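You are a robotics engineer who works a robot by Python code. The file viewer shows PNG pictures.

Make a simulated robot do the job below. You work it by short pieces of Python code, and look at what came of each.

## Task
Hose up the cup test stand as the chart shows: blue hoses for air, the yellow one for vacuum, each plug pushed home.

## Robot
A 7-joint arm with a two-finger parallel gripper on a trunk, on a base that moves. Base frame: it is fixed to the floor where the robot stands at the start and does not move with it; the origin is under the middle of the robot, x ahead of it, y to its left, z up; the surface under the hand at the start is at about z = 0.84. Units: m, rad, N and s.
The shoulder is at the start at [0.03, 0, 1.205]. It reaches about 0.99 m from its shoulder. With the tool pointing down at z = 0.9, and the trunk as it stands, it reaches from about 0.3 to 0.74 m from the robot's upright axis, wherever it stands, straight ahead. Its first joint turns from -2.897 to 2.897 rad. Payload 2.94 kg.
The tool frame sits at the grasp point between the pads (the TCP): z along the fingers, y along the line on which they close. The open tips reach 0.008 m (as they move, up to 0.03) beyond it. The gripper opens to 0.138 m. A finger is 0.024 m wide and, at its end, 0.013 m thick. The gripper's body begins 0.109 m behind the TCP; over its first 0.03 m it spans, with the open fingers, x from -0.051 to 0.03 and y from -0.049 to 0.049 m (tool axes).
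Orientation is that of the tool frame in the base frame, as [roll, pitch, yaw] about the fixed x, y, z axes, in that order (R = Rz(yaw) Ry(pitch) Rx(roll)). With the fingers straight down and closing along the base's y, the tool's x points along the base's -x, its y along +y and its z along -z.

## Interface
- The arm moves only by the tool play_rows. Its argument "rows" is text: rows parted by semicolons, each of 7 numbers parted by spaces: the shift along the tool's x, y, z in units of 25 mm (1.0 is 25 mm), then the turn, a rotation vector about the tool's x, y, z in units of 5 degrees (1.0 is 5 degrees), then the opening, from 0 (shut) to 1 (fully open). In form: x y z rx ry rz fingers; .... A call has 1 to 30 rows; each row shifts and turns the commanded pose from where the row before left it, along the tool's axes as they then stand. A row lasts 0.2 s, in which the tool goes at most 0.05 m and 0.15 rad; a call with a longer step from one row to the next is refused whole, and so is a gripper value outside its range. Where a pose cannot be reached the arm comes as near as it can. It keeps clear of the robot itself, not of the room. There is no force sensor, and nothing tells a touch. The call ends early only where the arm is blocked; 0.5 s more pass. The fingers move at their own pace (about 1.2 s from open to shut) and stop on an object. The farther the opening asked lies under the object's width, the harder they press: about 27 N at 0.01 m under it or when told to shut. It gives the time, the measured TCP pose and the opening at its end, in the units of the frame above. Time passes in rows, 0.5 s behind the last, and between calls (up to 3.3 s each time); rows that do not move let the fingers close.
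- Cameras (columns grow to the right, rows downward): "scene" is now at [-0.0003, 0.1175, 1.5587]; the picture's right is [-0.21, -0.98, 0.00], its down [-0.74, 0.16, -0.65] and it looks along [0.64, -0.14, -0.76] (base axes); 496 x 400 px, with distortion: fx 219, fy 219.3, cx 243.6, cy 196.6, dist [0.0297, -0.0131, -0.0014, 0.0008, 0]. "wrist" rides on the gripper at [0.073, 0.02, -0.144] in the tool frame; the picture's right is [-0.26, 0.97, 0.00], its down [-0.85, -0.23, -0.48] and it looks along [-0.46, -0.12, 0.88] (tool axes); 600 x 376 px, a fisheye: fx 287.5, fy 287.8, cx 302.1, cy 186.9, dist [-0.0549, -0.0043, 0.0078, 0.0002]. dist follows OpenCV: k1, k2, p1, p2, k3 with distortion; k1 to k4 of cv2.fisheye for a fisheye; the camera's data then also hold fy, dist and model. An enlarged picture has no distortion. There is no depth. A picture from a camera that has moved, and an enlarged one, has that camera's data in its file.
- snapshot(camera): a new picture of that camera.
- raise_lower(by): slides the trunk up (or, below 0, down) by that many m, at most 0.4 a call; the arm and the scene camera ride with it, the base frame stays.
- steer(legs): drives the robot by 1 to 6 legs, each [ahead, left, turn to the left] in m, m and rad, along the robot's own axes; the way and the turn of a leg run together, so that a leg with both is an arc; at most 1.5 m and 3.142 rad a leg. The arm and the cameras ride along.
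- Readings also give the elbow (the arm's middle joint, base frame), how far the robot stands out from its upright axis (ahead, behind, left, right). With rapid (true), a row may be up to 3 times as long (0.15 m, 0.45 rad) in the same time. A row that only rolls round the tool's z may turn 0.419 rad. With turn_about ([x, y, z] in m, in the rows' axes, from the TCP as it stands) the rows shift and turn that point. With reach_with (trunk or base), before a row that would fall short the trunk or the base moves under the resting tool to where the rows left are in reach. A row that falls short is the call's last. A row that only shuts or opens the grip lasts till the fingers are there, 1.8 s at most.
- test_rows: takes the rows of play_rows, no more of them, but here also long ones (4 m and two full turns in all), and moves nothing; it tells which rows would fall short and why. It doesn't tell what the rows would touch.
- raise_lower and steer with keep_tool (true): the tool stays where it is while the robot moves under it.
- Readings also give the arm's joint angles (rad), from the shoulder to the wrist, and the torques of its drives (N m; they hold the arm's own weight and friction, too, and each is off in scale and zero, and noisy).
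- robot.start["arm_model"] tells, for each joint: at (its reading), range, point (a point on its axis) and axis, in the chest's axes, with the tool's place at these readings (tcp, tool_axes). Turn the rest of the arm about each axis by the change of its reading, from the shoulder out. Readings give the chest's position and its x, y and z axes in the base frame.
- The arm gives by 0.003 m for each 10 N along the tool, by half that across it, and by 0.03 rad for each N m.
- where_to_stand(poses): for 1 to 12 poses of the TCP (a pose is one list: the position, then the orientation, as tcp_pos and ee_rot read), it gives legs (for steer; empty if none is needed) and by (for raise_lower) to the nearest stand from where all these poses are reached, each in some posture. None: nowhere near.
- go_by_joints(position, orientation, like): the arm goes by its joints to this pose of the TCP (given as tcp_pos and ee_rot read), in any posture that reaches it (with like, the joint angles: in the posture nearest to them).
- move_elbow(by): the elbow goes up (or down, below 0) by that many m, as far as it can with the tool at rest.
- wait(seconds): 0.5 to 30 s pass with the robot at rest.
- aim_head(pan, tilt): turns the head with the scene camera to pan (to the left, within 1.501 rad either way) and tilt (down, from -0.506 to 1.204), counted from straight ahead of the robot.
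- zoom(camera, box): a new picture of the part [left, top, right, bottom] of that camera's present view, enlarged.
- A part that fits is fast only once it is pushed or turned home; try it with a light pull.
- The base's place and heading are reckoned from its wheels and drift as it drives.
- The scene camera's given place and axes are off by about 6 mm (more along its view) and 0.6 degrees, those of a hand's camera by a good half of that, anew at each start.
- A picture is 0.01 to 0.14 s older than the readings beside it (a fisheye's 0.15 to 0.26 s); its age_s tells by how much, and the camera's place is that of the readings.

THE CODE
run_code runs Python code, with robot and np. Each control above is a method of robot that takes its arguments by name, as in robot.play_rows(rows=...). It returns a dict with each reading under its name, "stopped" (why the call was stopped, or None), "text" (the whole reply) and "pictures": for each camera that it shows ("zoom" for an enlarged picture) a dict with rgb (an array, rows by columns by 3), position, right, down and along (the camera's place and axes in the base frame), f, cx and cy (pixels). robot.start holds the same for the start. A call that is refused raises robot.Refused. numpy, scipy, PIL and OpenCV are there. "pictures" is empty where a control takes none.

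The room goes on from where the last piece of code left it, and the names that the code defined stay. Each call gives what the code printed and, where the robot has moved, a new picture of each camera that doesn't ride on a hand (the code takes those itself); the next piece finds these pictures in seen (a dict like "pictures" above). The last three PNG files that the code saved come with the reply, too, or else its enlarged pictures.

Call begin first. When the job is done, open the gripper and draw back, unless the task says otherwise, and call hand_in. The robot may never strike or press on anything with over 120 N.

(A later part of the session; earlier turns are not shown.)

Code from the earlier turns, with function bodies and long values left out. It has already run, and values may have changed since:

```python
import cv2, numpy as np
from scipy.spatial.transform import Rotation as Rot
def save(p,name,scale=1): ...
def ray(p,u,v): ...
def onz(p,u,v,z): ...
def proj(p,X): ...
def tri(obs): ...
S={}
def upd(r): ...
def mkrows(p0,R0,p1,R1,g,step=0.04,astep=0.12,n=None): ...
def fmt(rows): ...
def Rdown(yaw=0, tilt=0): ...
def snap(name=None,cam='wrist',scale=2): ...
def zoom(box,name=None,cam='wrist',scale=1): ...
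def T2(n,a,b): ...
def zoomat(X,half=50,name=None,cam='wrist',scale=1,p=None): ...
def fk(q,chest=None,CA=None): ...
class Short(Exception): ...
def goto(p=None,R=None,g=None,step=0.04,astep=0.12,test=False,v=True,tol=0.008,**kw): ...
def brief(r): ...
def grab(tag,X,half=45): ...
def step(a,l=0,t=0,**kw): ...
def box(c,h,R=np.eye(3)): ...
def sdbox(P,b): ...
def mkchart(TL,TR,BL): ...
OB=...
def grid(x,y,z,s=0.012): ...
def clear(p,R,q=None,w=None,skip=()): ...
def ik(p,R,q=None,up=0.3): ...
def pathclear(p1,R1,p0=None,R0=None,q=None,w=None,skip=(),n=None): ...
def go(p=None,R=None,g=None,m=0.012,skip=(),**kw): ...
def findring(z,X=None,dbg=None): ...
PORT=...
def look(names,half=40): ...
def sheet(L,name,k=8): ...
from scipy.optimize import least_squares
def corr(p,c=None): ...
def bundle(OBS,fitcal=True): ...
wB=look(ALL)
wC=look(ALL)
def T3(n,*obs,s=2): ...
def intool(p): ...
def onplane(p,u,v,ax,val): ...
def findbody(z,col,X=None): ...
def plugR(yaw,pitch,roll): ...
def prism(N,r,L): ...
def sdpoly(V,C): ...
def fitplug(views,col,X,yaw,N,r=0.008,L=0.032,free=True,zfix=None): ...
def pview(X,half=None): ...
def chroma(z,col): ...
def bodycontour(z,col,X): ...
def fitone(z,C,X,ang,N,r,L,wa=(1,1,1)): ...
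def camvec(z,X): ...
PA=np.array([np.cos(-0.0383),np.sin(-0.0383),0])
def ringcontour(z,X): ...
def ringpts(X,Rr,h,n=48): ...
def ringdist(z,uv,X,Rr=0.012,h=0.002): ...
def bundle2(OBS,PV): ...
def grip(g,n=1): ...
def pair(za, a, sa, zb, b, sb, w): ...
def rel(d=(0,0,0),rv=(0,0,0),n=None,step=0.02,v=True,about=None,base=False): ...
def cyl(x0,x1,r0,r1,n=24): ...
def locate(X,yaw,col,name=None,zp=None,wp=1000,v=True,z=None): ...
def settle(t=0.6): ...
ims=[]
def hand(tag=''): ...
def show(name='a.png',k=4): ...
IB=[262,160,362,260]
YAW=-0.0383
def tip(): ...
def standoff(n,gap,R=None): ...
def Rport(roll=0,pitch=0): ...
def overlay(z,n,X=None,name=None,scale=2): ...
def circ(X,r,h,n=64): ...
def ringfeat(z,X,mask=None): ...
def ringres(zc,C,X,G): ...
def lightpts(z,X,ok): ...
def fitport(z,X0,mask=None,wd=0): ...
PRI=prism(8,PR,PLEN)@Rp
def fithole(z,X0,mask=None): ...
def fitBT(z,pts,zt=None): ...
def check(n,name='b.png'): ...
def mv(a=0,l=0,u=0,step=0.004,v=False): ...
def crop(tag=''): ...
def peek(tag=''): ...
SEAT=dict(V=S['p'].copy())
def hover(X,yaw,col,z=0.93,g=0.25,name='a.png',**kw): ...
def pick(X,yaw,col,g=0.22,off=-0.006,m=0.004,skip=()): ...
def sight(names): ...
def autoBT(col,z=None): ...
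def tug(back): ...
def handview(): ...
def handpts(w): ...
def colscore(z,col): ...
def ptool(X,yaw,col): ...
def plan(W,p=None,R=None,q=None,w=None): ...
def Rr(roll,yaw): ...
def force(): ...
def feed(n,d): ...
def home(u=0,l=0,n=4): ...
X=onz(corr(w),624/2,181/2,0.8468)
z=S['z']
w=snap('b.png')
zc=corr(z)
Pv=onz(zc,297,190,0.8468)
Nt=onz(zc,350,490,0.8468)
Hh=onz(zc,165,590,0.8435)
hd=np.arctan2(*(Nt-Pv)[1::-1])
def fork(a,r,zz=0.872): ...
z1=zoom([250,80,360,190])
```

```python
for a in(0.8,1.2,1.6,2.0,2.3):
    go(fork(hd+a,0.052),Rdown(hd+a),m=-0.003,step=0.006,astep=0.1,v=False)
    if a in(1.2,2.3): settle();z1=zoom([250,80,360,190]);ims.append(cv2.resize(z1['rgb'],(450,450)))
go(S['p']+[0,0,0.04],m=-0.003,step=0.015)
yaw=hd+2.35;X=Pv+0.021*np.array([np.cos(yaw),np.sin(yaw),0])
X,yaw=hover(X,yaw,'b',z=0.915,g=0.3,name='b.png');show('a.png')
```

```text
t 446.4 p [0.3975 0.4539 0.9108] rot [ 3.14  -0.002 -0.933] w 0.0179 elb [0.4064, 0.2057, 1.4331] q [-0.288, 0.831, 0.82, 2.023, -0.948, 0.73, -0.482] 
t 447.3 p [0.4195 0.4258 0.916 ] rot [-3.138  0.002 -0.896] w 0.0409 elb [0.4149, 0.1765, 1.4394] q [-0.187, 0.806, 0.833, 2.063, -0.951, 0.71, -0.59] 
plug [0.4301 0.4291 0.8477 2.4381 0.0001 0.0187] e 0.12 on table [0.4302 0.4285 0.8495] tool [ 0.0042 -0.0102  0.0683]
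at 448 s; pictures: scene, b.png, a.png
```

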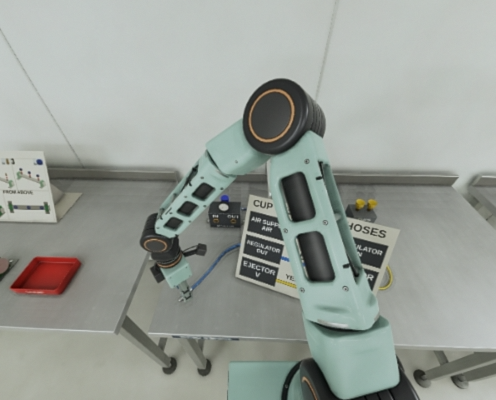

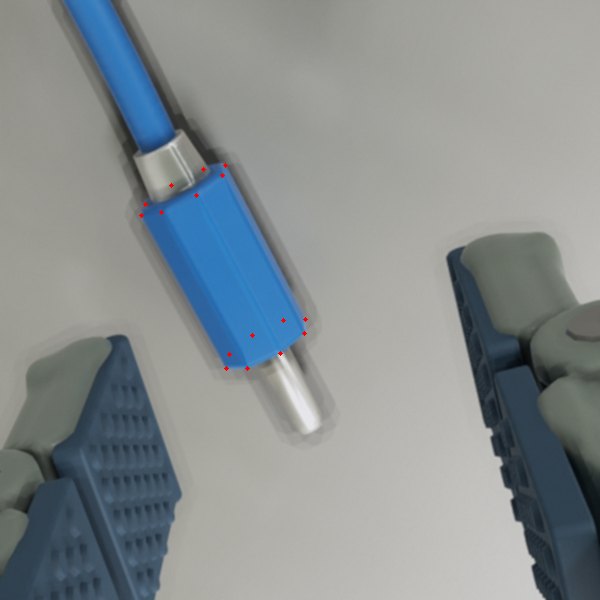

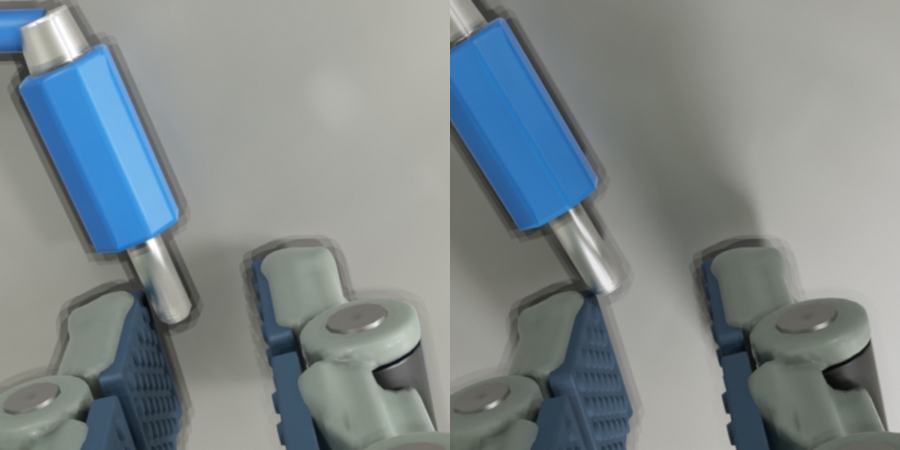

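```python
X=ptool(X,yaw,'b')[1][:3]
pick(X,yaw,'b');show('a.png')
BT=autoBT('b')
go([0.455,0.445,0.905],Rdown(1.7),step=0.01,astep=0.08)
go([0.53,0.44,0.91],Rdown(0.8),step=0.01,astep=0.08)
go([0.60,0.38,0.912],Rdown(0.05),step=0.01,astep=0.08);settle()
sight(['OUT','IN']);ims.clear();w=snap('b.png')
RO=Rport(-0.15)
plan([(standoff('OUT',0.014,RO),RO),(standoff('OUT',-0.016,RO),RO)])
```

```text
t 448.8 p [0.4356 0.4261 0.8873] rot [ 3.14   0.005 -0.699] w 0.0301 elb [0.4358, 0.1795, 1.4115] q [-0.183, 0.901, 0.808, 2.009, -1.03, 0.716, -0.775] 
[-0.0006  0.0004  0.0407] [ 0.4345  0.4262  0.8468  2.4357 -0.0001 -0.0665]
before grip [0.0001 0.0009 0.022 ] [ 0.4398  0.4224  0.8468  2.4377 -0.0002 -0.1016] [0.4403 0.4231 0.8688]
t 455.7 p [0.4395 0.4228 0.886 ] rot [-3.141  0.002 -0.704] w 0.0141 elb [0.435, 0.1791, 1.4099] q [-0.168, 0.906, 0.815, 2.012, -1.051, 0.719, -0.763] 
BT [-0.0108  0.0002] e 0.15 112
t 458.2 p [0.4561 0.4454 0.9057] rot [ 3.139 -0.004 -1.443] w 0.0141 elb [0.4148, 0.2035, 1.4273] q [-0.278, 0.84, 0.71, 1.916, -0.834, 0.716, -0.197] 
t 461.0 p [0.5298 0.4396 0.9091] rot [ 3.137  0.    -2.339] w 0.0141 elb [0.415, 0.2108, 1.4207] q [-0.314, 0.85, 0.545, 1.731, -0.609, 0.735, 0.375] 
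t 463.7 p [0.6007 0.3804 0.9129] rot [-3.14  0.   -3.09] w 0.0141 elb [0.4224, 0.1893, 1.4213] q [-0.265, 0.845, 0.394, 1.646, -0.44, 0.742, 0.826] 
IN [0.7126 0.3559 0.8865] vs map mm [-0.8 -0.6  0. ]
[0.6562 0.2892 0.9085] [(0.0358, 'fing', 'table', 1.0), (0.0368, 'body', 'chart', 1.0), (0.0406, 'fing', 'reg', 1.0)] e0.0000 [-0.22  0.9   0.29  1.52 -0.48  0.87  0.79]
[0.6862 0.2881 0.9085] [(0.0106, 'fing', 'reg', 1.0), (0.0179, 'fing', 'gauge', 1.0), (0.0358, 'fing', 'table', 0.0)] e0.0000 [-0.2   0.96  0.3   1.4  -0.48  0.94  0.74]
at 464 s; pictures: scene, a.png, b.png
```

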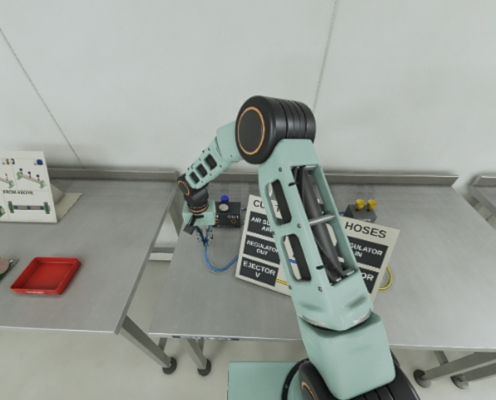

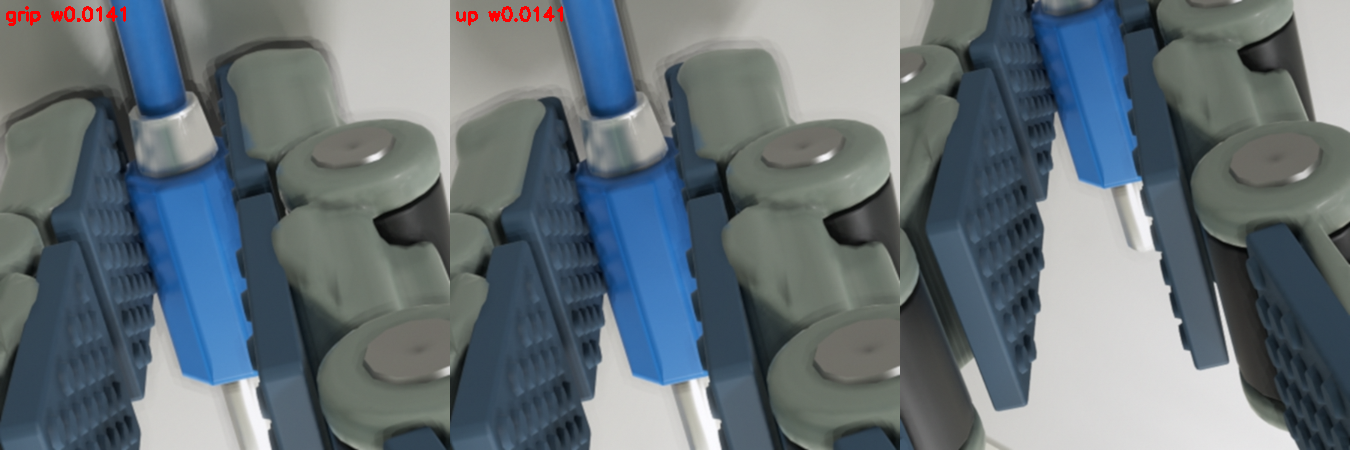

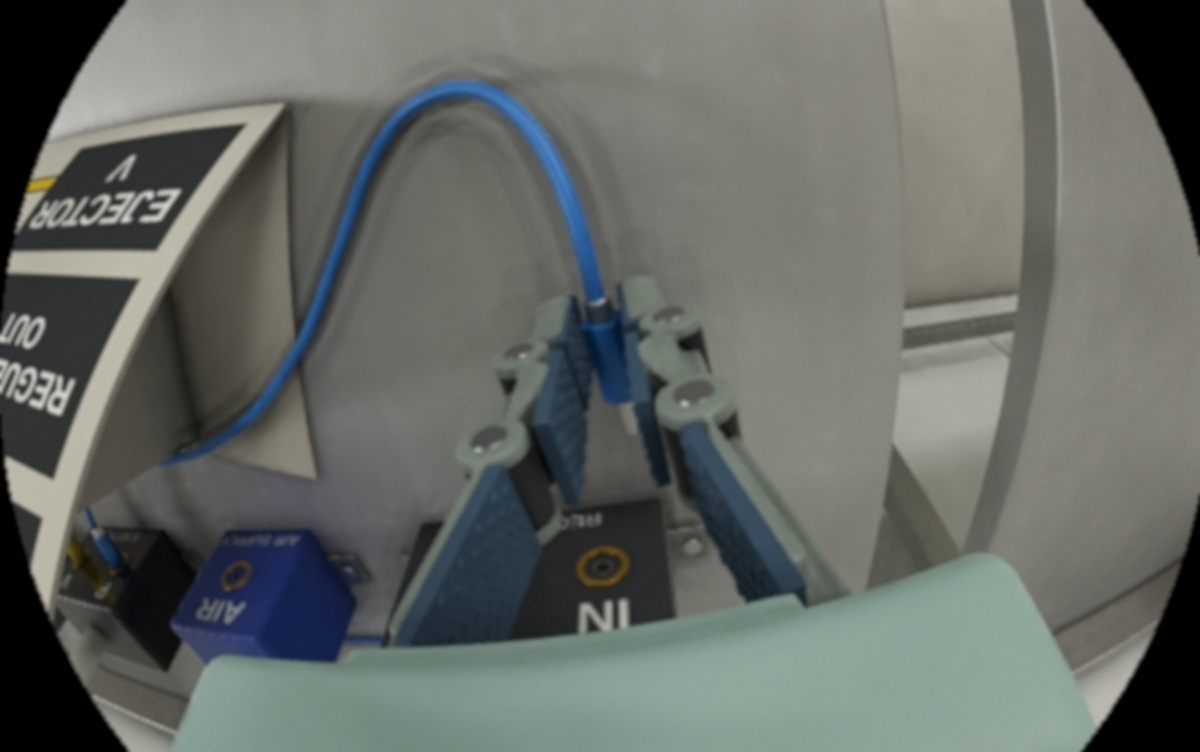

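```python
GB=np.array([(425,300),(415,380),(395,540),(390,720),(370,960),(345,1090),(300,1190),(1030,1190),(1000,1020),(790,995),(742,900),(715,790),(690,690),(665,610),(635,500),(610,380),(600,300)])/2
def gapmask(z):
    m=cv2.fillPoly(np.zeros((600,600),np.uint8),[GB.astype(np.int32)],1);zt=intool(z);o=np.zeros_like(m)
    for P in(PRI+BT,cyl(0.0137,0.030,0.003,0.003)@np.diag([-1.,1,-1])+BT): cv2.fillPoly(o,[cv2.convexHull(proj(zt,P).astype(np.int32))],1)
    return m*(1-cv2.dilate(o,np.ones((7,7),np.uint8)))
_rf=ringfeat
def ringfeat(z,X,mask=None):
    if mask is None: return _rf(z,X)
    C,_=_rf(z,X);ok=gapmask(z);oke=cv2.erode(ok,np.ones((7,7),np.uint8))
    return C[oke[np.clip(C[:,1].round().astype(int),0,599),np.clip(C[:,0].round().astype(int),0,599)]>0],ok
def autoBT(col,z=None):
    z=z or zoom(IB);sc=chroma(z,col);zt=intool(z)
    hi=cv2.dilate(sc,np.ones((9,9),np.uint8));lo=cv2.erode(sc,np.ones((9,9),np.uint8))
    nrm=np.where(hi-lo>35,(sc-lo)/(hi-lo+1e-6),(sc>55)*1.)*(hi>60)
    big=cv2.resize(nrm.astype(np.float32),None,fx=3,fy=3)
    C=(np.vstack([c[:,0] for c in cv2.findContours((big>0.5).astype(np.uint8),cv2.RETR_EXTERNAL,cv2.CHAIN_APPROX_NONE)[0] if len(c)>300])+0.5)/3-0.5
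    poly=np.array([(212,160),(290,160),(304,190),(318,265),(212,265)],np.float32)
    C=C[[cv2.pointPolygonTest(poly,(float(u),float(v)),False)>0 for u,v in C]][::2]
    s=min([least_squares(lambda b:sdpoly(proj(zt,PRI+[b[0],b[1],BT[2]]),C)+0.17,[x0,0.0004],x_scale=1e-3,loss='cauchy',f_scale=0.5) for x0 in(-0.004,-0.007,-0.01)],key=lambda s:s.cost)
    print('BT',s.x,'e %.2f'%np.median(np.abs(s.fun)),len(C));return np.r_[s.x,BT[2]]
upd(robot.move_elbow(by=0.03))
go([0.63,0.32,0.91],Rport(-0.1),step=0.01);settle()
BT=autoBT('b')
sight(['IN','OUT']);ims.clear()
go(standoff('OUT',0.013,RO),RO,step=0.008,astep=0.06,m=0.01);settle()
sight(['IN']);ims.clear()
d=check('OUT',None);crop('13')
mv(d[0]-0.005,d[1],d[2]);d=check('OUT','b.png');crop('5')
show('a.png')
```

```text
t 467.0 p [0.6284 0.3191 0.911 ] rot [-3.04   0.001  3.096] w 0.0141 elb [0.4156, 0.21, 1.4222] q [-0.354, 0.831, 0.155, 1.609, -0.291, 0.78, 0.731] 
BT [-0.0113  0.0003] e 0.15 229
IN [0.711  0.3607 0.8865] vs map mm [-2.4  4.2  0. ]
OUT [0.7093 0.2852 0.8865] vs map mm [-1.4  1.2  0. ]
t 469.2 p [0.6548 0.2893 0.9066] rot [-2.997 -0.002  3.102] w 0.0141 elb [0.4251, 0.2037, 1.4117] q [-0.323, 0.878, 0.131, 1.525, -0.312, 0.834, 0.677] 
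IN [0.7129 0.3561 0.8865] vs map mm [-0.5 -0.5  0. ]
OUT hole [0.7102 0.284  0.8862] e 0.89 to go (along,left,up) mm [13.3  0.2  1.2] w 0.0141 tq [0.33, -19.45, 0.54, -4.77, -0.12, 0.28, -0.05]
OUT hole [0.7104 0.2845 0.8862] e 0.87 to go (along,left,up) mm [ 4.6 -0.3 -0.8] w 0.0141 tq [0.55, -19.73, 0.54, -4.77, -0.11, 0.31, -0.05]
at 471 s; pictures: scene, b.png, a.png
```

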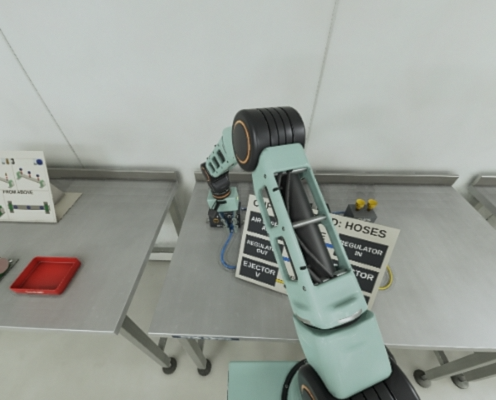

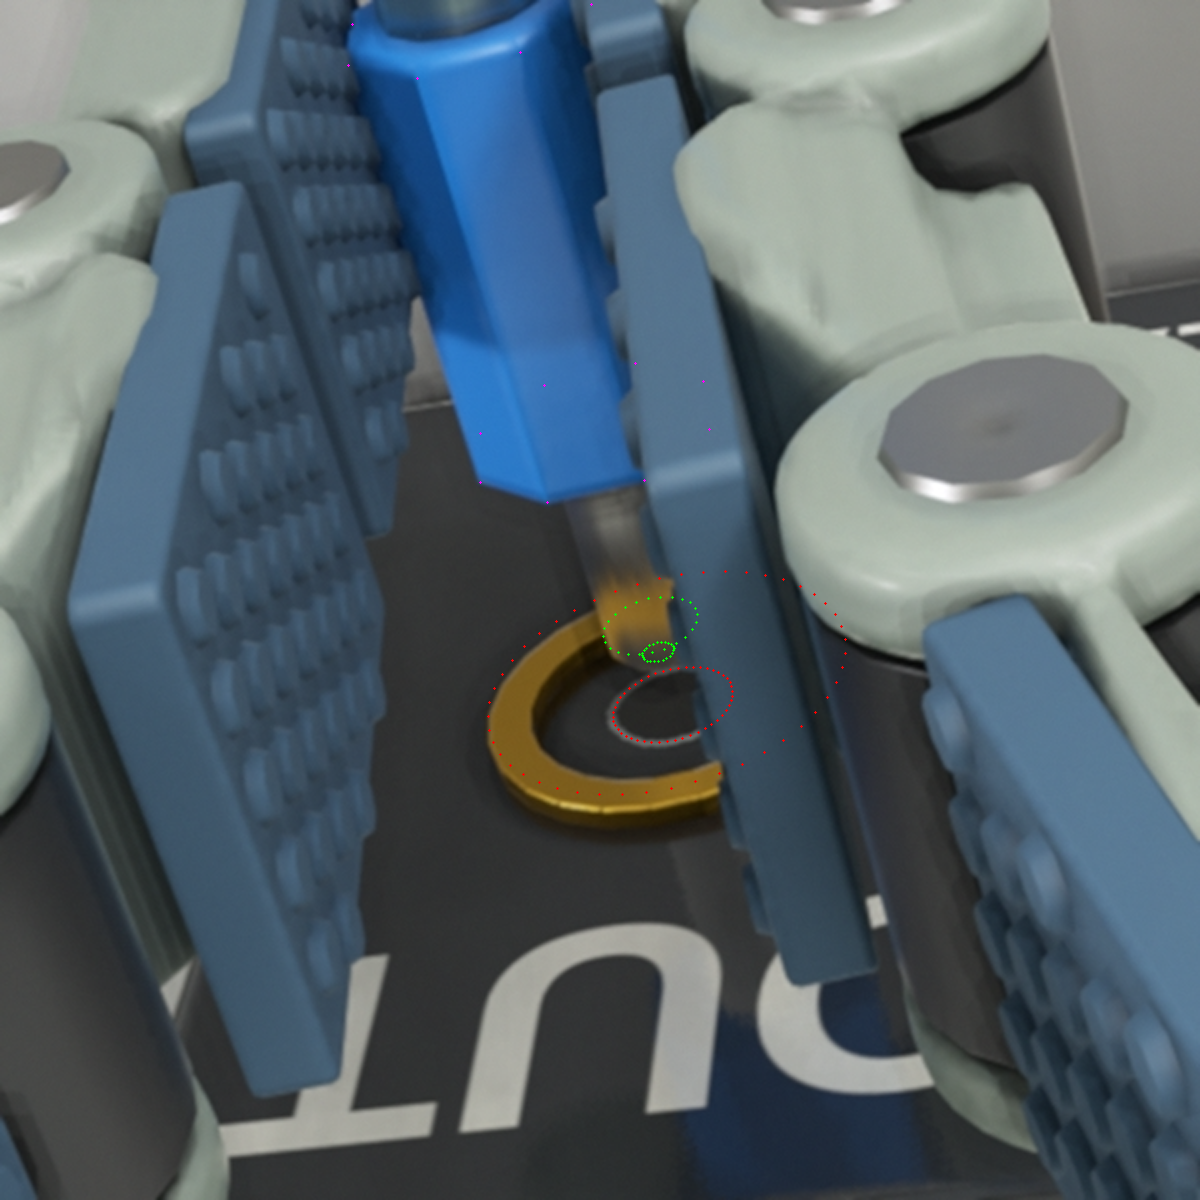

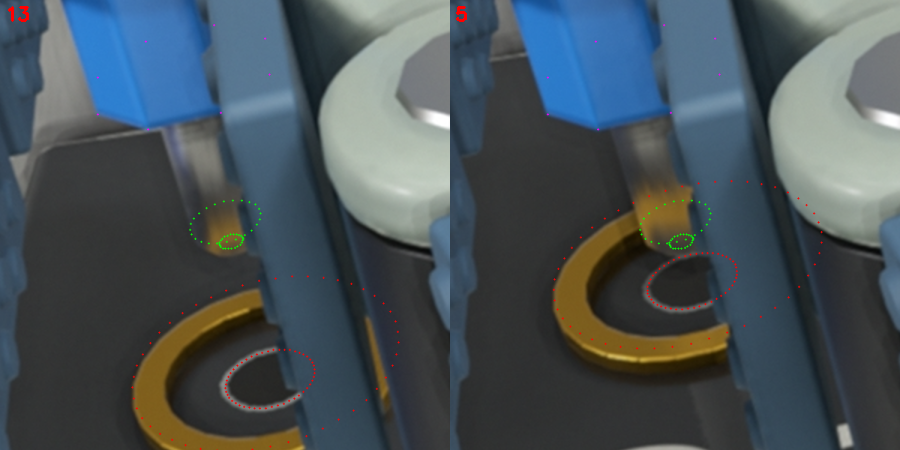

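```python
feed('OUT',d)
```

```text
OUT hole [0.7098 0.2851 0.8856] e 0.85 to go (along,left,up) mm [ 2.9 -0.1  1. ] w 0.0141 tq [0.52, -19.76, 0.39, -4.89, -0.09, 0.27, -0.02]
OUT hole [0.7111 0.2848 0.8865] e 0.56 to go (along,left,up) mm [-0.5 -0.   0.8] w 0.0141 tq [0.36, -20.15, 0.38, -4.99, -0.1, 0.27, -0.05]
in0 p [0.6704 0.2892 0.9071] rot [-2.998, -0.001, 3.101] w 0.0141 tq [0.45, -20.11, 0.77, -5.15, -0.09, 0.29, -0.04]
   F [-0.   0.3  0.9]
in1 p [0.672  0.289  0.9061] rot [-2.997, -0.005, 3.099] w 0.0141 tq [0.15, -21.08, 0.83, -6.7, -0.26, -0.49, -0.11]
   F [2.5 1.4 1.2]
in2 p [0.6746 0.2879 0.9049] rot [-2.997, -0.006, 3.098] w 0.0141 tq [-0.48, -21.03, 1.18, -6.88, -0.14, -0.75, -0.15]
   F [2.8 2.4 0.7]
in3 p [0.6781 0.2883 0.9071] rot [-2.994, -0.003, 3.1] w 0.0141 tq [0.06, -22.71, 0.96, -7.64, -0.34, -0.79, -0.1]
   F [3.4 2.  3.1]
at 478 s; pictures: scene, a.png
```

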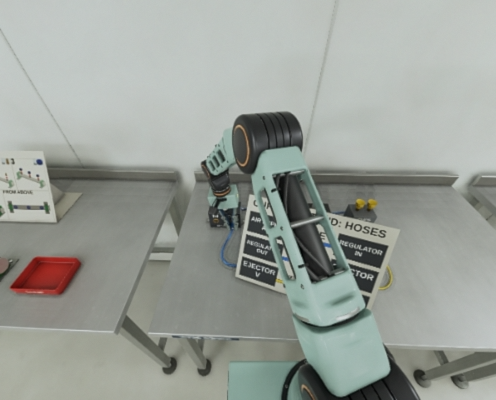

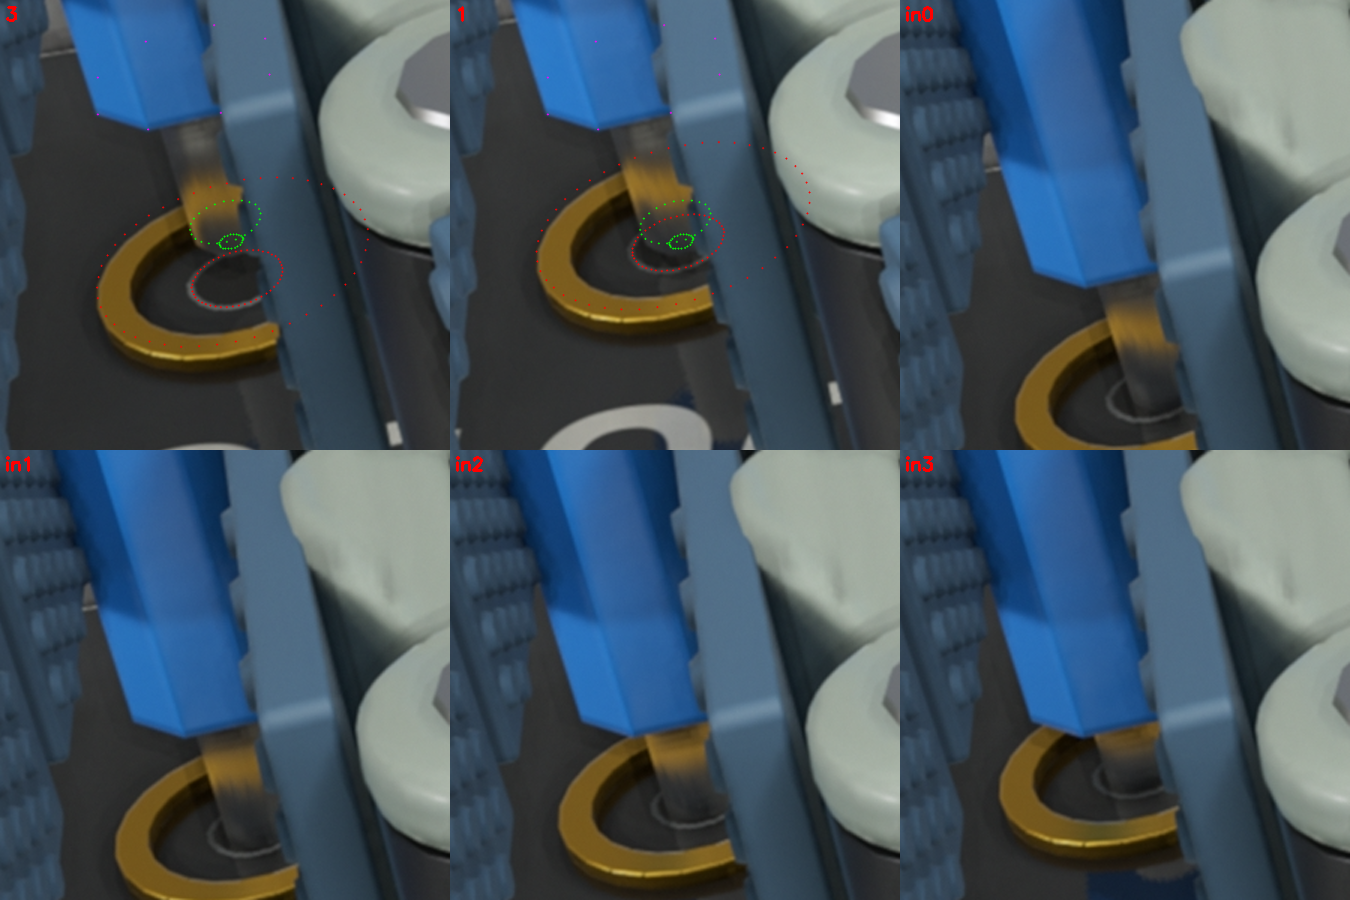

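```python
home(u=-0.0007,l=-0.0007)
```

```text
a p [0.6805 0.2876 0.9065] rot [-2.994, -0.002, 3.102] w 0.0141 tq [0.86, -21.7, 0.04, -7.5, -0.56, -0.87, -0.07]
   F [4.4 1.  1.2]
b0 p [0.6814 0.2887 0.9066] rot [-2.99, -0.012, 3.1] w 0.0141 tq [1.34, -22.1, -0.62, -8.61, -0.99, -1.71, -0.07]
   F [ 7.8  1.1 -0.1]
b1 p [0.6831 0.2887 0.9067] rot [-2.995, -0.017, 3.101] w 0.0141 tq [2.66, -22.71, -1.74, -9.82, -1.57, -2.28, -0.1]
   F [10.8  0.1 -0.3]
b2 p [0.6831 0.2886 0.9054] rot [-2.992, -0.019, 3.101] w 0.0141 tq [3.18, -23.14, -2.15, -10.55, -1.91, -2.87, -0.1]
   F [13.2  0.  -1.1]
b3 p [0.6888 0.2876 0.9064] rot [-2.992, -0.018, 3.102] w 0.0141 tq [2.76, -22.88, -1.66, -10.3, -1.62, -2.5, -0.06]
   F [11.5  0.3 -0.3]
at 484 s; pictures: scene, a.png
```

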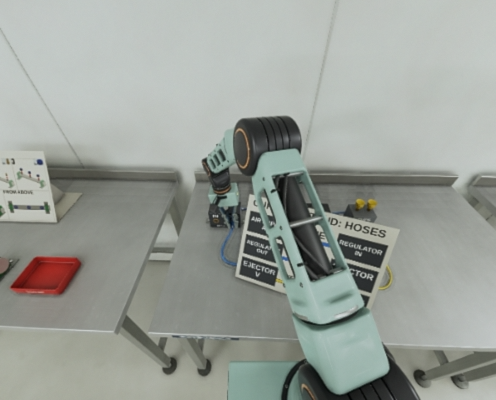

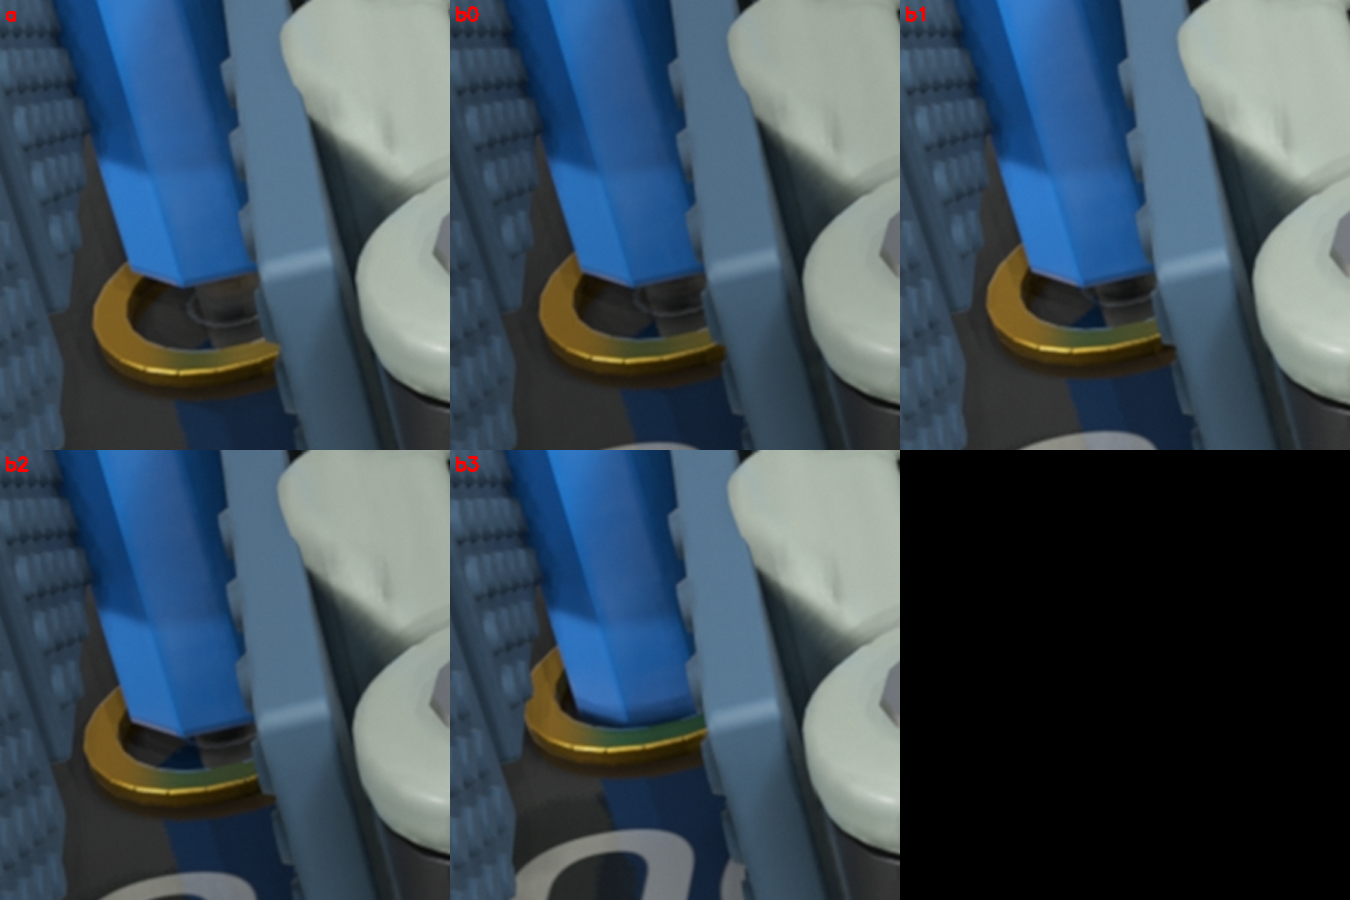

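```python
mv(0.0025);peek('more');print(force())
dp=tug(0.0105)
assert abs(dp)<0.0025
SEAT['OUT']=S['p'].copy()
grip(0.22);settle()
go(S['p']-S['R'][:,2]*0.035-PA*0.003,m=0.0,step=0.012);settle()
z=zoomat(PORT['OUT']-PA*0.01,45);ims.append(cv2.resize(z['rgb'],(450,450)));show('a.png',5)
go([0.685,0.30,1.05],Rdown(0),m=0.006)
go([0.70,0.28,1.15],Rdown(0),g=0.7);settle()
w=snap('b.png')
go([0.79,0.25,1.09],Rdown(0));settle()
w=snap('c.png')
```

```text
more p [0.6889 0.2877 0.9065] rot [-2.99, -0.021, 3.1] w 0.0141 tq [2.88, -25.16, -1.7, -13.02, -2.07, -3.89, -0.11]
[16.2866  1.8837  0.8381]
relax p [0.6886 0.2875 0.9061] rot [-2.996, -0.007, 3.101] w 0.0141 tq [0.18, -22.27, 0.56, -6.46, -0.25, 0.12, -0.08]
pull5 p [0.6868 0.2872 0.9051] rot [-2.996, 0.001, 3.106] w 0.0141 tq [-1.13, -20.47, 1.83, -2.19, 0.89, 2.52, 0.02]
back p [0.6869 0.2874 0.9053] rot [-2.993, -0.005, 3.101] w 0.0141 tq [-0.92, -21.45, 1.77, -5.23, 0.39, 0.46, -0.09]
moved under pull mm -1.8
t 491.5 p [0.683  0.2937 0.9411] rot [-2.993 -0.005  3.101] w 0.0307 elb [0.4289, 0.2025, 1.4093] q [-0.314, 0.876, 0.138, 1.401, -0.291, 0.958, 0.632] 
t 493.2 p [0.6851 0.2994 1.05  ] rot [ 3.14   0.007 -3.14 ] w 0.0307 elb [0.3922, 0.1597, 1.4634] q [-0.194, 0.684, 0.236, 1.417, -0.171, 1.054, 0.466] 
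t 494.3 p [0.7014 0.2809 1.1493] rot [ 3.138  0.001 -3.139] w 0.0965 elb [0.3778, 0.1508, 1.4812] q [-0.159, 0.62, 0.241, 1.225, -0.141, 1.309, 0.396] 
t 495.9 p [0.7895 0.2518 1.0915] rot [ 3.141 -0.006 -3.139] w 0.0965 elb [0.4537, 0.1528, 1.3888] q [-0.131, 0.946, 0.236, 0.81, -0.192, 1.408, 0.307]
at 496 s; pictures: scene, b.png, c.png
```

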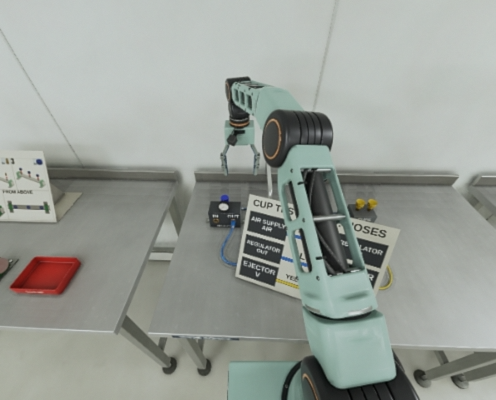

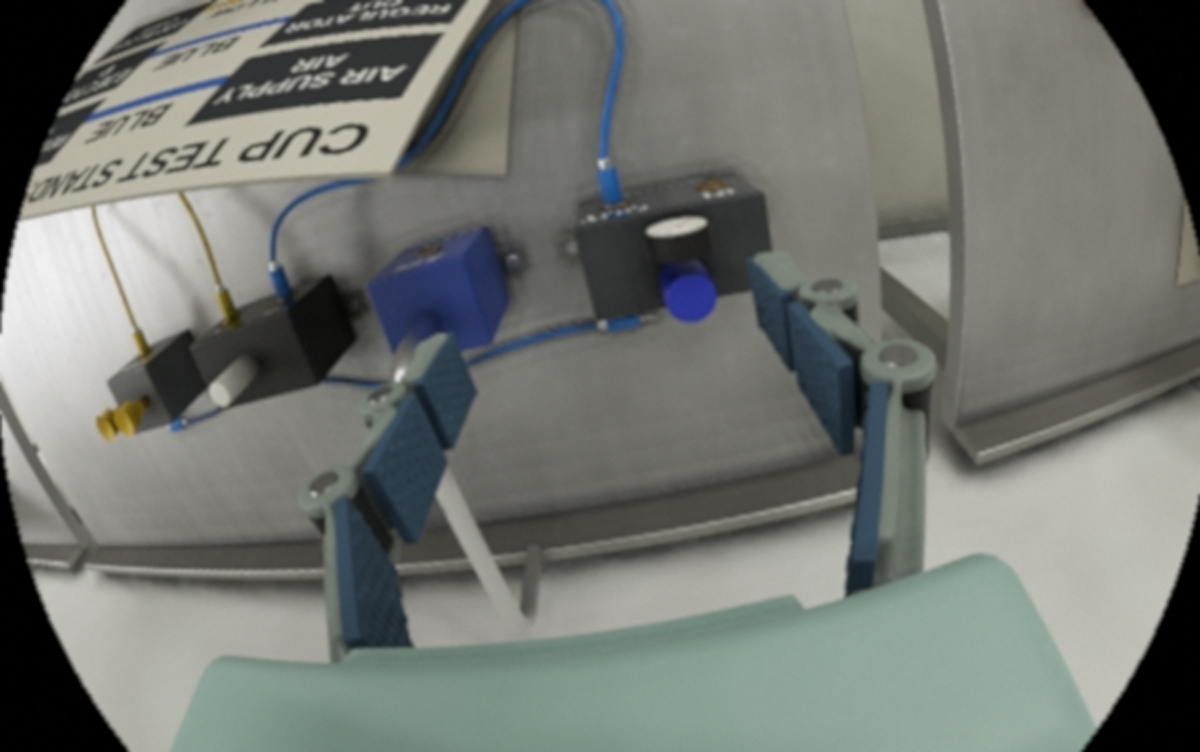

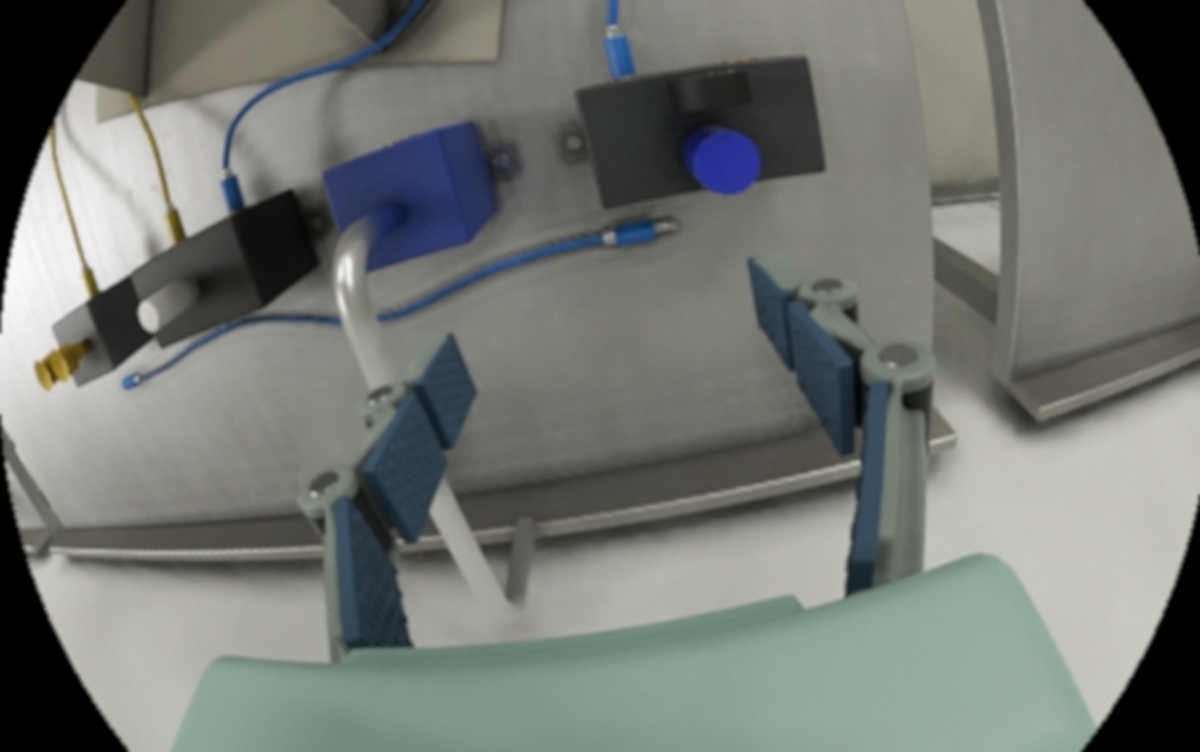

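```python
X=onz(corr(w),634/2,234/2,0.8468);Xh=onz(corr(w),590/2,240/2,0.8468);yawL=np.arctan2(*(X-Xh)[1::-1]);XL=X;print(X,yawL)
print('reg back',onz(corr(w),603/2,207/2,0.928),onz(corr(w),825/2,169/2,0.928),'knob',onz(corr(w),724/2,162/2,0.9646))
print('pipe',tri([(corr(w),348/2,268/2),(corr(wB),764/2,243/2),(corr(wC),992/2,258/2)]))
BT=np.array([-0.006,0.0004,0.0222])
qs=np.array([-0.171,0.506,-0.178,1.403,0.089,1.244,1.545])
for roll in(0.65,0.75,0.85):
    RA=Rport(roll);print('roll',roll)
    plan([([0.675,0.10,1.03],Rr(0.2,-1.5)),([0.665,0.11,0.955],Rr(0.55,-1.1)),([0.66,0.12,0.92],Rr(roll,-0.6)),(standoff('AIR',0.012,RA),RA),(standoff('AIR',-0.017,RA),RA)],p=np.array([0.69,0.13,1.15]),R=Rdown(-1.55),q=qs,w=0.014)
print('fetch')
plan([([XL[0],XL[1],1.0],Rdown(yawL-np.pi)),([XL[0],XL[1],0.872],Rdown(yawL-np.pi)),([0.82,0.33,0.90],Rdown(-1.5)),([0.80,0.42,0.92],Rdown(-1.0,0.15)),([0.73,0.45,0.91],Rdown(-0.3,0.1)),([0.5,0.44,0.90],Rdown(0.1))],w=0.022)
```

```text
[0.8177 0.2643 0.8468] 1.4532451641851296
reg back [0.7775 0.2533 0.928 ] [0.7827 0.3824 0.928 ] knob [0.7621 0.318  0.9646]
pipe (array([0.7546, 0.1359, 1.0013]), [0.0003684972359515739, 0.0013102771270301174, 0.0011574152664439949])
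roll 0.65
[0.675 0.1   1.03 ] [(0.0365, 'fing', 'chart', 0.85), (0.04, 'fing', 'pipe', 0.92), (0.0448, 'fing', 'pipe2', 1.0)] e0.0000 [ 0.05  0.6  -0.08  1.63  0.3   0.95  1.21]
[0.665 0.11  0.955] [(0.0176, 'fing', 'air', 1.0), (0.0212, 'body', 'chart', 0.5), (0.0364, 'cam', 'chart', 1.0)] e0.0000 [0.4  0.8  0.2  1.66 0.52 0.89 0.48]
[0.66 0.12 0.92] [(0.0024, 'cam', 'chart', 0.86), (0.011, 'brk', 'chart', 0.86), (0.017, 'fing', 'air', 0.14)] e0.0000 [ 0.54  0.93  0.36  1.65  0.47  0.83 -0.05]
[0.6568 0.129  0.9039] [(0.0014, 'cam', 'chart', 0.38), (0.0097, 'brk', 'chart', 0.38), (0.0191, 'fing', 'air', 0.0)] e0.0000 [ 0.62  0.99  0.49  1.66  0.33  0.76 -0.52]
[0.6858 0.1279 0.9039] [(0.0043, 'fing', 'air', 1.0), (0.0058, 'cam', 'chart', 0.0), (0.0143, 'brk', 'chart', 0.0)] e0.0000 [ 0.58  1.03  0.47  1.54  0.32  0.82 -0.48]
roll 0.75
[0.675 0.1   1.03 ] [(0.0365, 'fing', 'chart', 0.85), (0.04, 'fing', 'pipe', 0.92), (0.0448, 'fing', 'pipe2', 1.0)] e0.0000 [ 0.05  0.6  -0.08  1.63  0.3   0.95  1.21]
[0.665 0.11  0.955] [(0.0176, 'fing', 'air', 1.0), (0.0212, 'body', 'chart', 0.5), (0.0364, 'cam', 'chart', 1.0)] e0.0000 [0.4  0.8  0.2  1.66 0.52 0.89 0.48]
[0.66 0.12 0.92] [(0.0069, 'cam', 'chart', 0.71), (0.0162, 'brk', 'chart', 0.86), (0.017, 'fing', 'air', 0.14)] e0.0000 [ 0.6   0.98  0.39  1.62  0.51  0.89 -0.11]
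[0.6567 0.1273 0.9025] [(0.009, 'cam', 'chart', 0.25), (0.0178, 'brk', 'chart', 0.25), (0.0198, 'fing', 'air', 0.0)] e0.0000 [ 0.68  1.05  0.52  1.63  0.37  0.82 -0.59]
[0.6857 0.1262 0.9025] [(0.0045, 'fing', 'air', 1.0), (0.0147, 'cam', 'chart', 0.0), (0.0165, 'body', 'sil', 1.0)] e0.0000 [ 0.64  1.09  0.5   1.5   0.36  0.87 -0.55]
roll 0.85
[0.675 0.1   1.03 ] [(0.0365, 'fing', 'chart', 0.85), (0.04, 'fing', 'pipe', 0.92), (0.0448, 'fing', 'pipe2', 1.0)] e0.0000 [ 0.05  0.6  -0.08  1.63  0.3   0.95  1.21]
[0.665 0.11  0.955] [(0.0176, 'fing', 'air', 1.0), (0.0212, 'body', 'chart', 0.5), (0.0364, 'cam', 'chart', 1.0)] e0.0000 [0.4  0.8  0.2  1.66 0.52 0.89 0.48]
[0.66 0.12 0.92] [(0.0106, 'cam', 'chart', 0.62), (0.017, 'fing', 'air', 0.12), (0.0202, 'brk', 'chart', 0.75)] e0.0000 [ 0.65  1.04  0.42  1.58  0.54  0.95 -0.17]
[0.6567 0.1258 0.9009] [(0.017, 'cam', 'chart', 0.25), (0.0198, 'body', 'ej', 1.0), (0.0204, 'fing', 'air', 0.0)] e0.0000 [ 0.73  1.12  0.54  1.58  0.4   0.88 -0.66]
[0.6857 0.1247 0.9009] [(0.0047, 'fing', 'air', 1.0), (0.011, 'body', 'sil', 1.0), (0.0123, 'fing', 'ej', 1.0)] e0.0000 [ 0.68  1.16  0.53  1.46  0.39  0.94 -0.61]
fetch
[0.8177 0.2643 1.    ] [(0.02, 'fing', 'gauge', 1.0), (0.0501, 'fing', 'reg', 1.0), (0.0863, 'fing', 'pipe2', 0.45)] e0.0001 [-0.25  1.15 -0.04  0.65  0.04  1.34  1.91]
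[0.8177 0.2643 0.872 ] [(0.0, 'fing', 'reg', 1.0), (0.002, 'fing', 'table', 1.0), (0.0091, 'fing', 'gauge', 0.62)] e0.0001 [-0.25  1.33 -0.04  0.66  0.04  1.15  1.91]
[0.82 0.33 0.9 ] [(-0.0011, 'fing', 'gauge', 0.5), (0.0, 'fing', 'reg', 0.0), (0.002, 'fing', 'table', 0.0)] e0.0001 [-0.32  1.48 -0.02  0.27  0.02  1.39  1.83]
[0.8  0.42 0.92] [(-0.0037, 'fing', 'reg', 0.5), (-0.0028, 'fing', 'gauge', 0.3), (0.03, 'fing', 'table', 0.0)] e0.0215 [-0.51  1.43 -0.06  0.33 -0.09  1.37  1.53]
[0.73 0.45 0.91] [(0.0067, 'fing', 'reg', 0.0), (0.039, 'fing', 'table', 1.0), (0.0505, 'fing', 'gauge', 0.0)] e0.0135 [-0.54  1.14  0.06  0.95 -0.16  1.    0.95]
[0.5  0.44 0.9 ] [(0.0297, 'fing', 'reg', 0.08), (0.03, 'fing', 'table', 1.0), (0.0687, 'fing', 'gauge', 0.04)] e0.0000 [-0.62  0.76  0.18  1.81 -0.22  0.59  0.84]
at 496 s; pictures: none, as the robot has not moved
```

```python
zt=intool(w)
for nm,uv in dict(h2=(697,396),h2out=(735,396),h1=(670,318),h1out=(701,318)).items(): print(nm,[onplane(zt,uv[0]/2,uv[1]/2,0,xx) for xx in(0.015,0.018)])
go([0.74,0.25,1.13],Rdown(0),g=0.2)
step(0.018,0.10)
print(S['r']['robot x, y, heading'],S['r']['chest position'])
go([0.76,0.36,1.08],Rdown(-0.6));settle();sight(['IN']);ims.clear()
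go([0.825,0.265,1.02],Rdown(yawL-np.pi));settle()
x,XL=locate(XL,yawL-np.pi,'b','a.png',zp=0.8468);w=snap('b.png')
```

```text
h2 [array([ 0.015 ,  0.0224, -0.0554]), array([ 0.018 ,  0.0223, -0.0603])]
h2out [array([ 0.015 ,  0.0291, -0.0585]), array([ 0.018 ,  0.0287, -0.0632])]
h1 [array([ 0.015 ,  0.0211, -0.0172]), array([ 0.018 ,  0.021 , -0.0242])]
h1out [array([ 0.015 ,  0.0282, -0.0215]), array([ 0.018 ,  0.0278, -0.0282])]
t 497.3 p [0.7395 0.2477 1.1289] rot [ 3.141 -0.002  3.137] w 0.0276 elb [0.408, 0.1412, 1.4513] q [-0.105, 0.728, 0.246, 1.1, -0.166, 1.335, 0.344] 
dt 1.7 [0.1303, 0.1962, 0.009] None
[0.1303, 0.1962, 0.009] [0.1333, 0.1971, 1.2039]
t 501.0 p [0.7595 0.3587 1.0803] rot [-3.14  -0.001  2.539] w 0.0276 elb [0.4325, 0.2591, 1.4385] q [-0.192, 0.78, 0.113, 1.134, -0.084, 1.234, 0.915] 
t 504.0 p [0.8248 0.2658 1.0215] rot [ 3.135 -0.004  1.451] w 0.0276 elb [0.4827, 0.242, 1.3724] q [-0.141, 1.002, -0.119, 0.89, 0.108, 1.25, 1.744] 
plug [ 0.8139  0.2613  0.8406 -1.6115  0.      0.0249] e 0.13 on table [0.8146 0.2626 0.8468] tool [-0.0063 -0.0114  0.181 ]
at 505 s; pictures: scene, a.png, b.png
```

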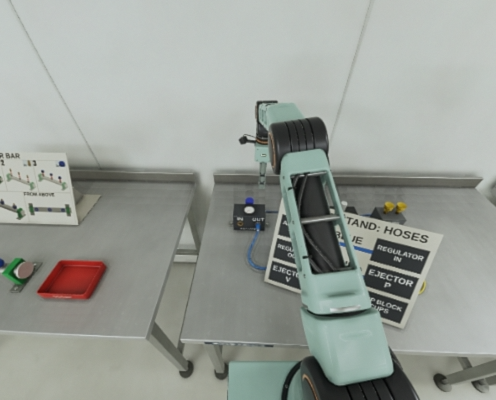

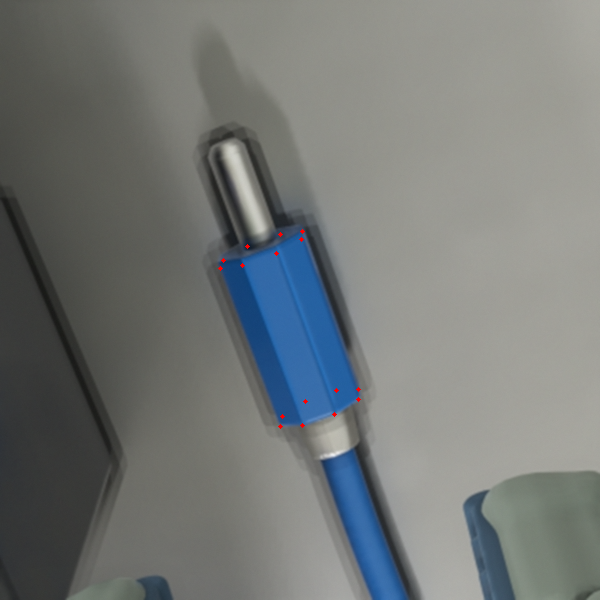

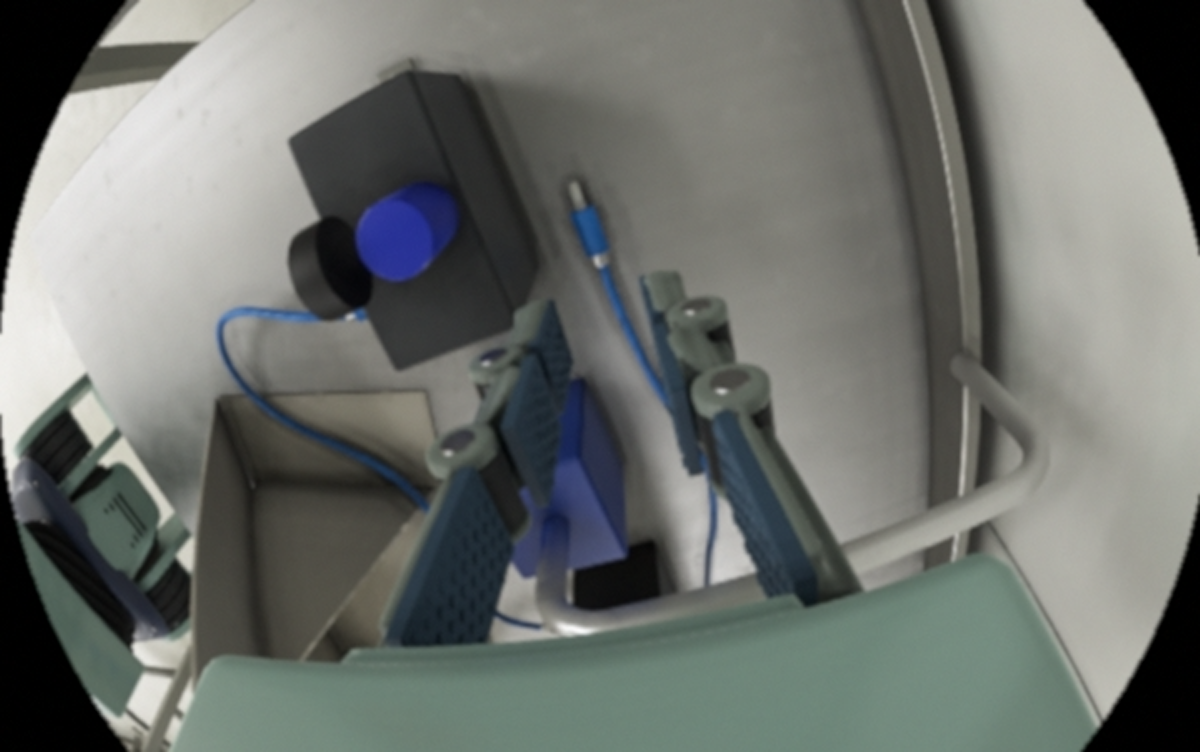

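```python
zc=corr(S['z']);c1=onz(zc,120,460,0.84);c2=onz(zc,5,187,0.84);print('reg back bottom',c1,c2,'plug',XL)
OB['reg']=box([0.7445,0.316,0.884],[0.0335,0.066,0.045],Rot.from_euler('z',YAW).as_matrix())
OB['gauge']=box([0.7485,0.316,0.954],[0.028,0.021,0.026])
_hp=handpts
def handpts(w):
    d=_hp(w);F=[];tip=0.03 if w<0.06 else 0.02
    for s in(1,-1):
        F.append(grid((-.012,.012),(s*w/2,s*(w/2+.013)),(0,tip)))
        F.append(grid((-.015,.015),(s*w/2,s*(w/2+.0225)),(-0.07,-0.005)))
        F.append(grid((-.015,.015),(s*w/2,s*max(w/2+.0225,0.04)),(-0.109,-0.08)))
    d['fing']=(np.vstack(F),0);return d
yw=x[3];T=XL+[0.004,-0.003,0]
go([T[0],T[1],0.95],Rdown(yw),g=0.18,m=0.004,step=0.02)
go([T[0],T[1],0.892],Rdown(yw),m=0.003,step=0.012);settle()
b,x=ptool(XL,yw,'b');print(b,x);save(S['z'],'a.png');w=snap('b.png')
```

```text
reg back bottom [0.7786 0.2517 0.84  ] [0.7806 0.2989 0.84  ] plug [0.8146 0.2626 0.8468]
t 506.0 p [0.8201 0.26   0.9481] rot [ 3.141 -0.001  1.526] w 0.0246 elb [0.4963, 0.2411, 1.3461] q [-0.131, 1.072, -0.103, 0.969, 0.103, 1.105, 1.66] 
t 507.4 p [0.8182 0.2592 0.8925] rot [-3.138 -0.002  1.535] w 0.0246 elb [0.5021, 0.2429, 1.3191] q [-0.127, 1.154, -0.099, 0.974, 0.11, 1.019, 1.648] 
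[ 0.0154 -0.0023  0.0462] [ 0.8164  0.2749  0.8468 -1.6174 -0.0001  0.0001]
at 508 s; pictures: scene, a.png, b.png
```

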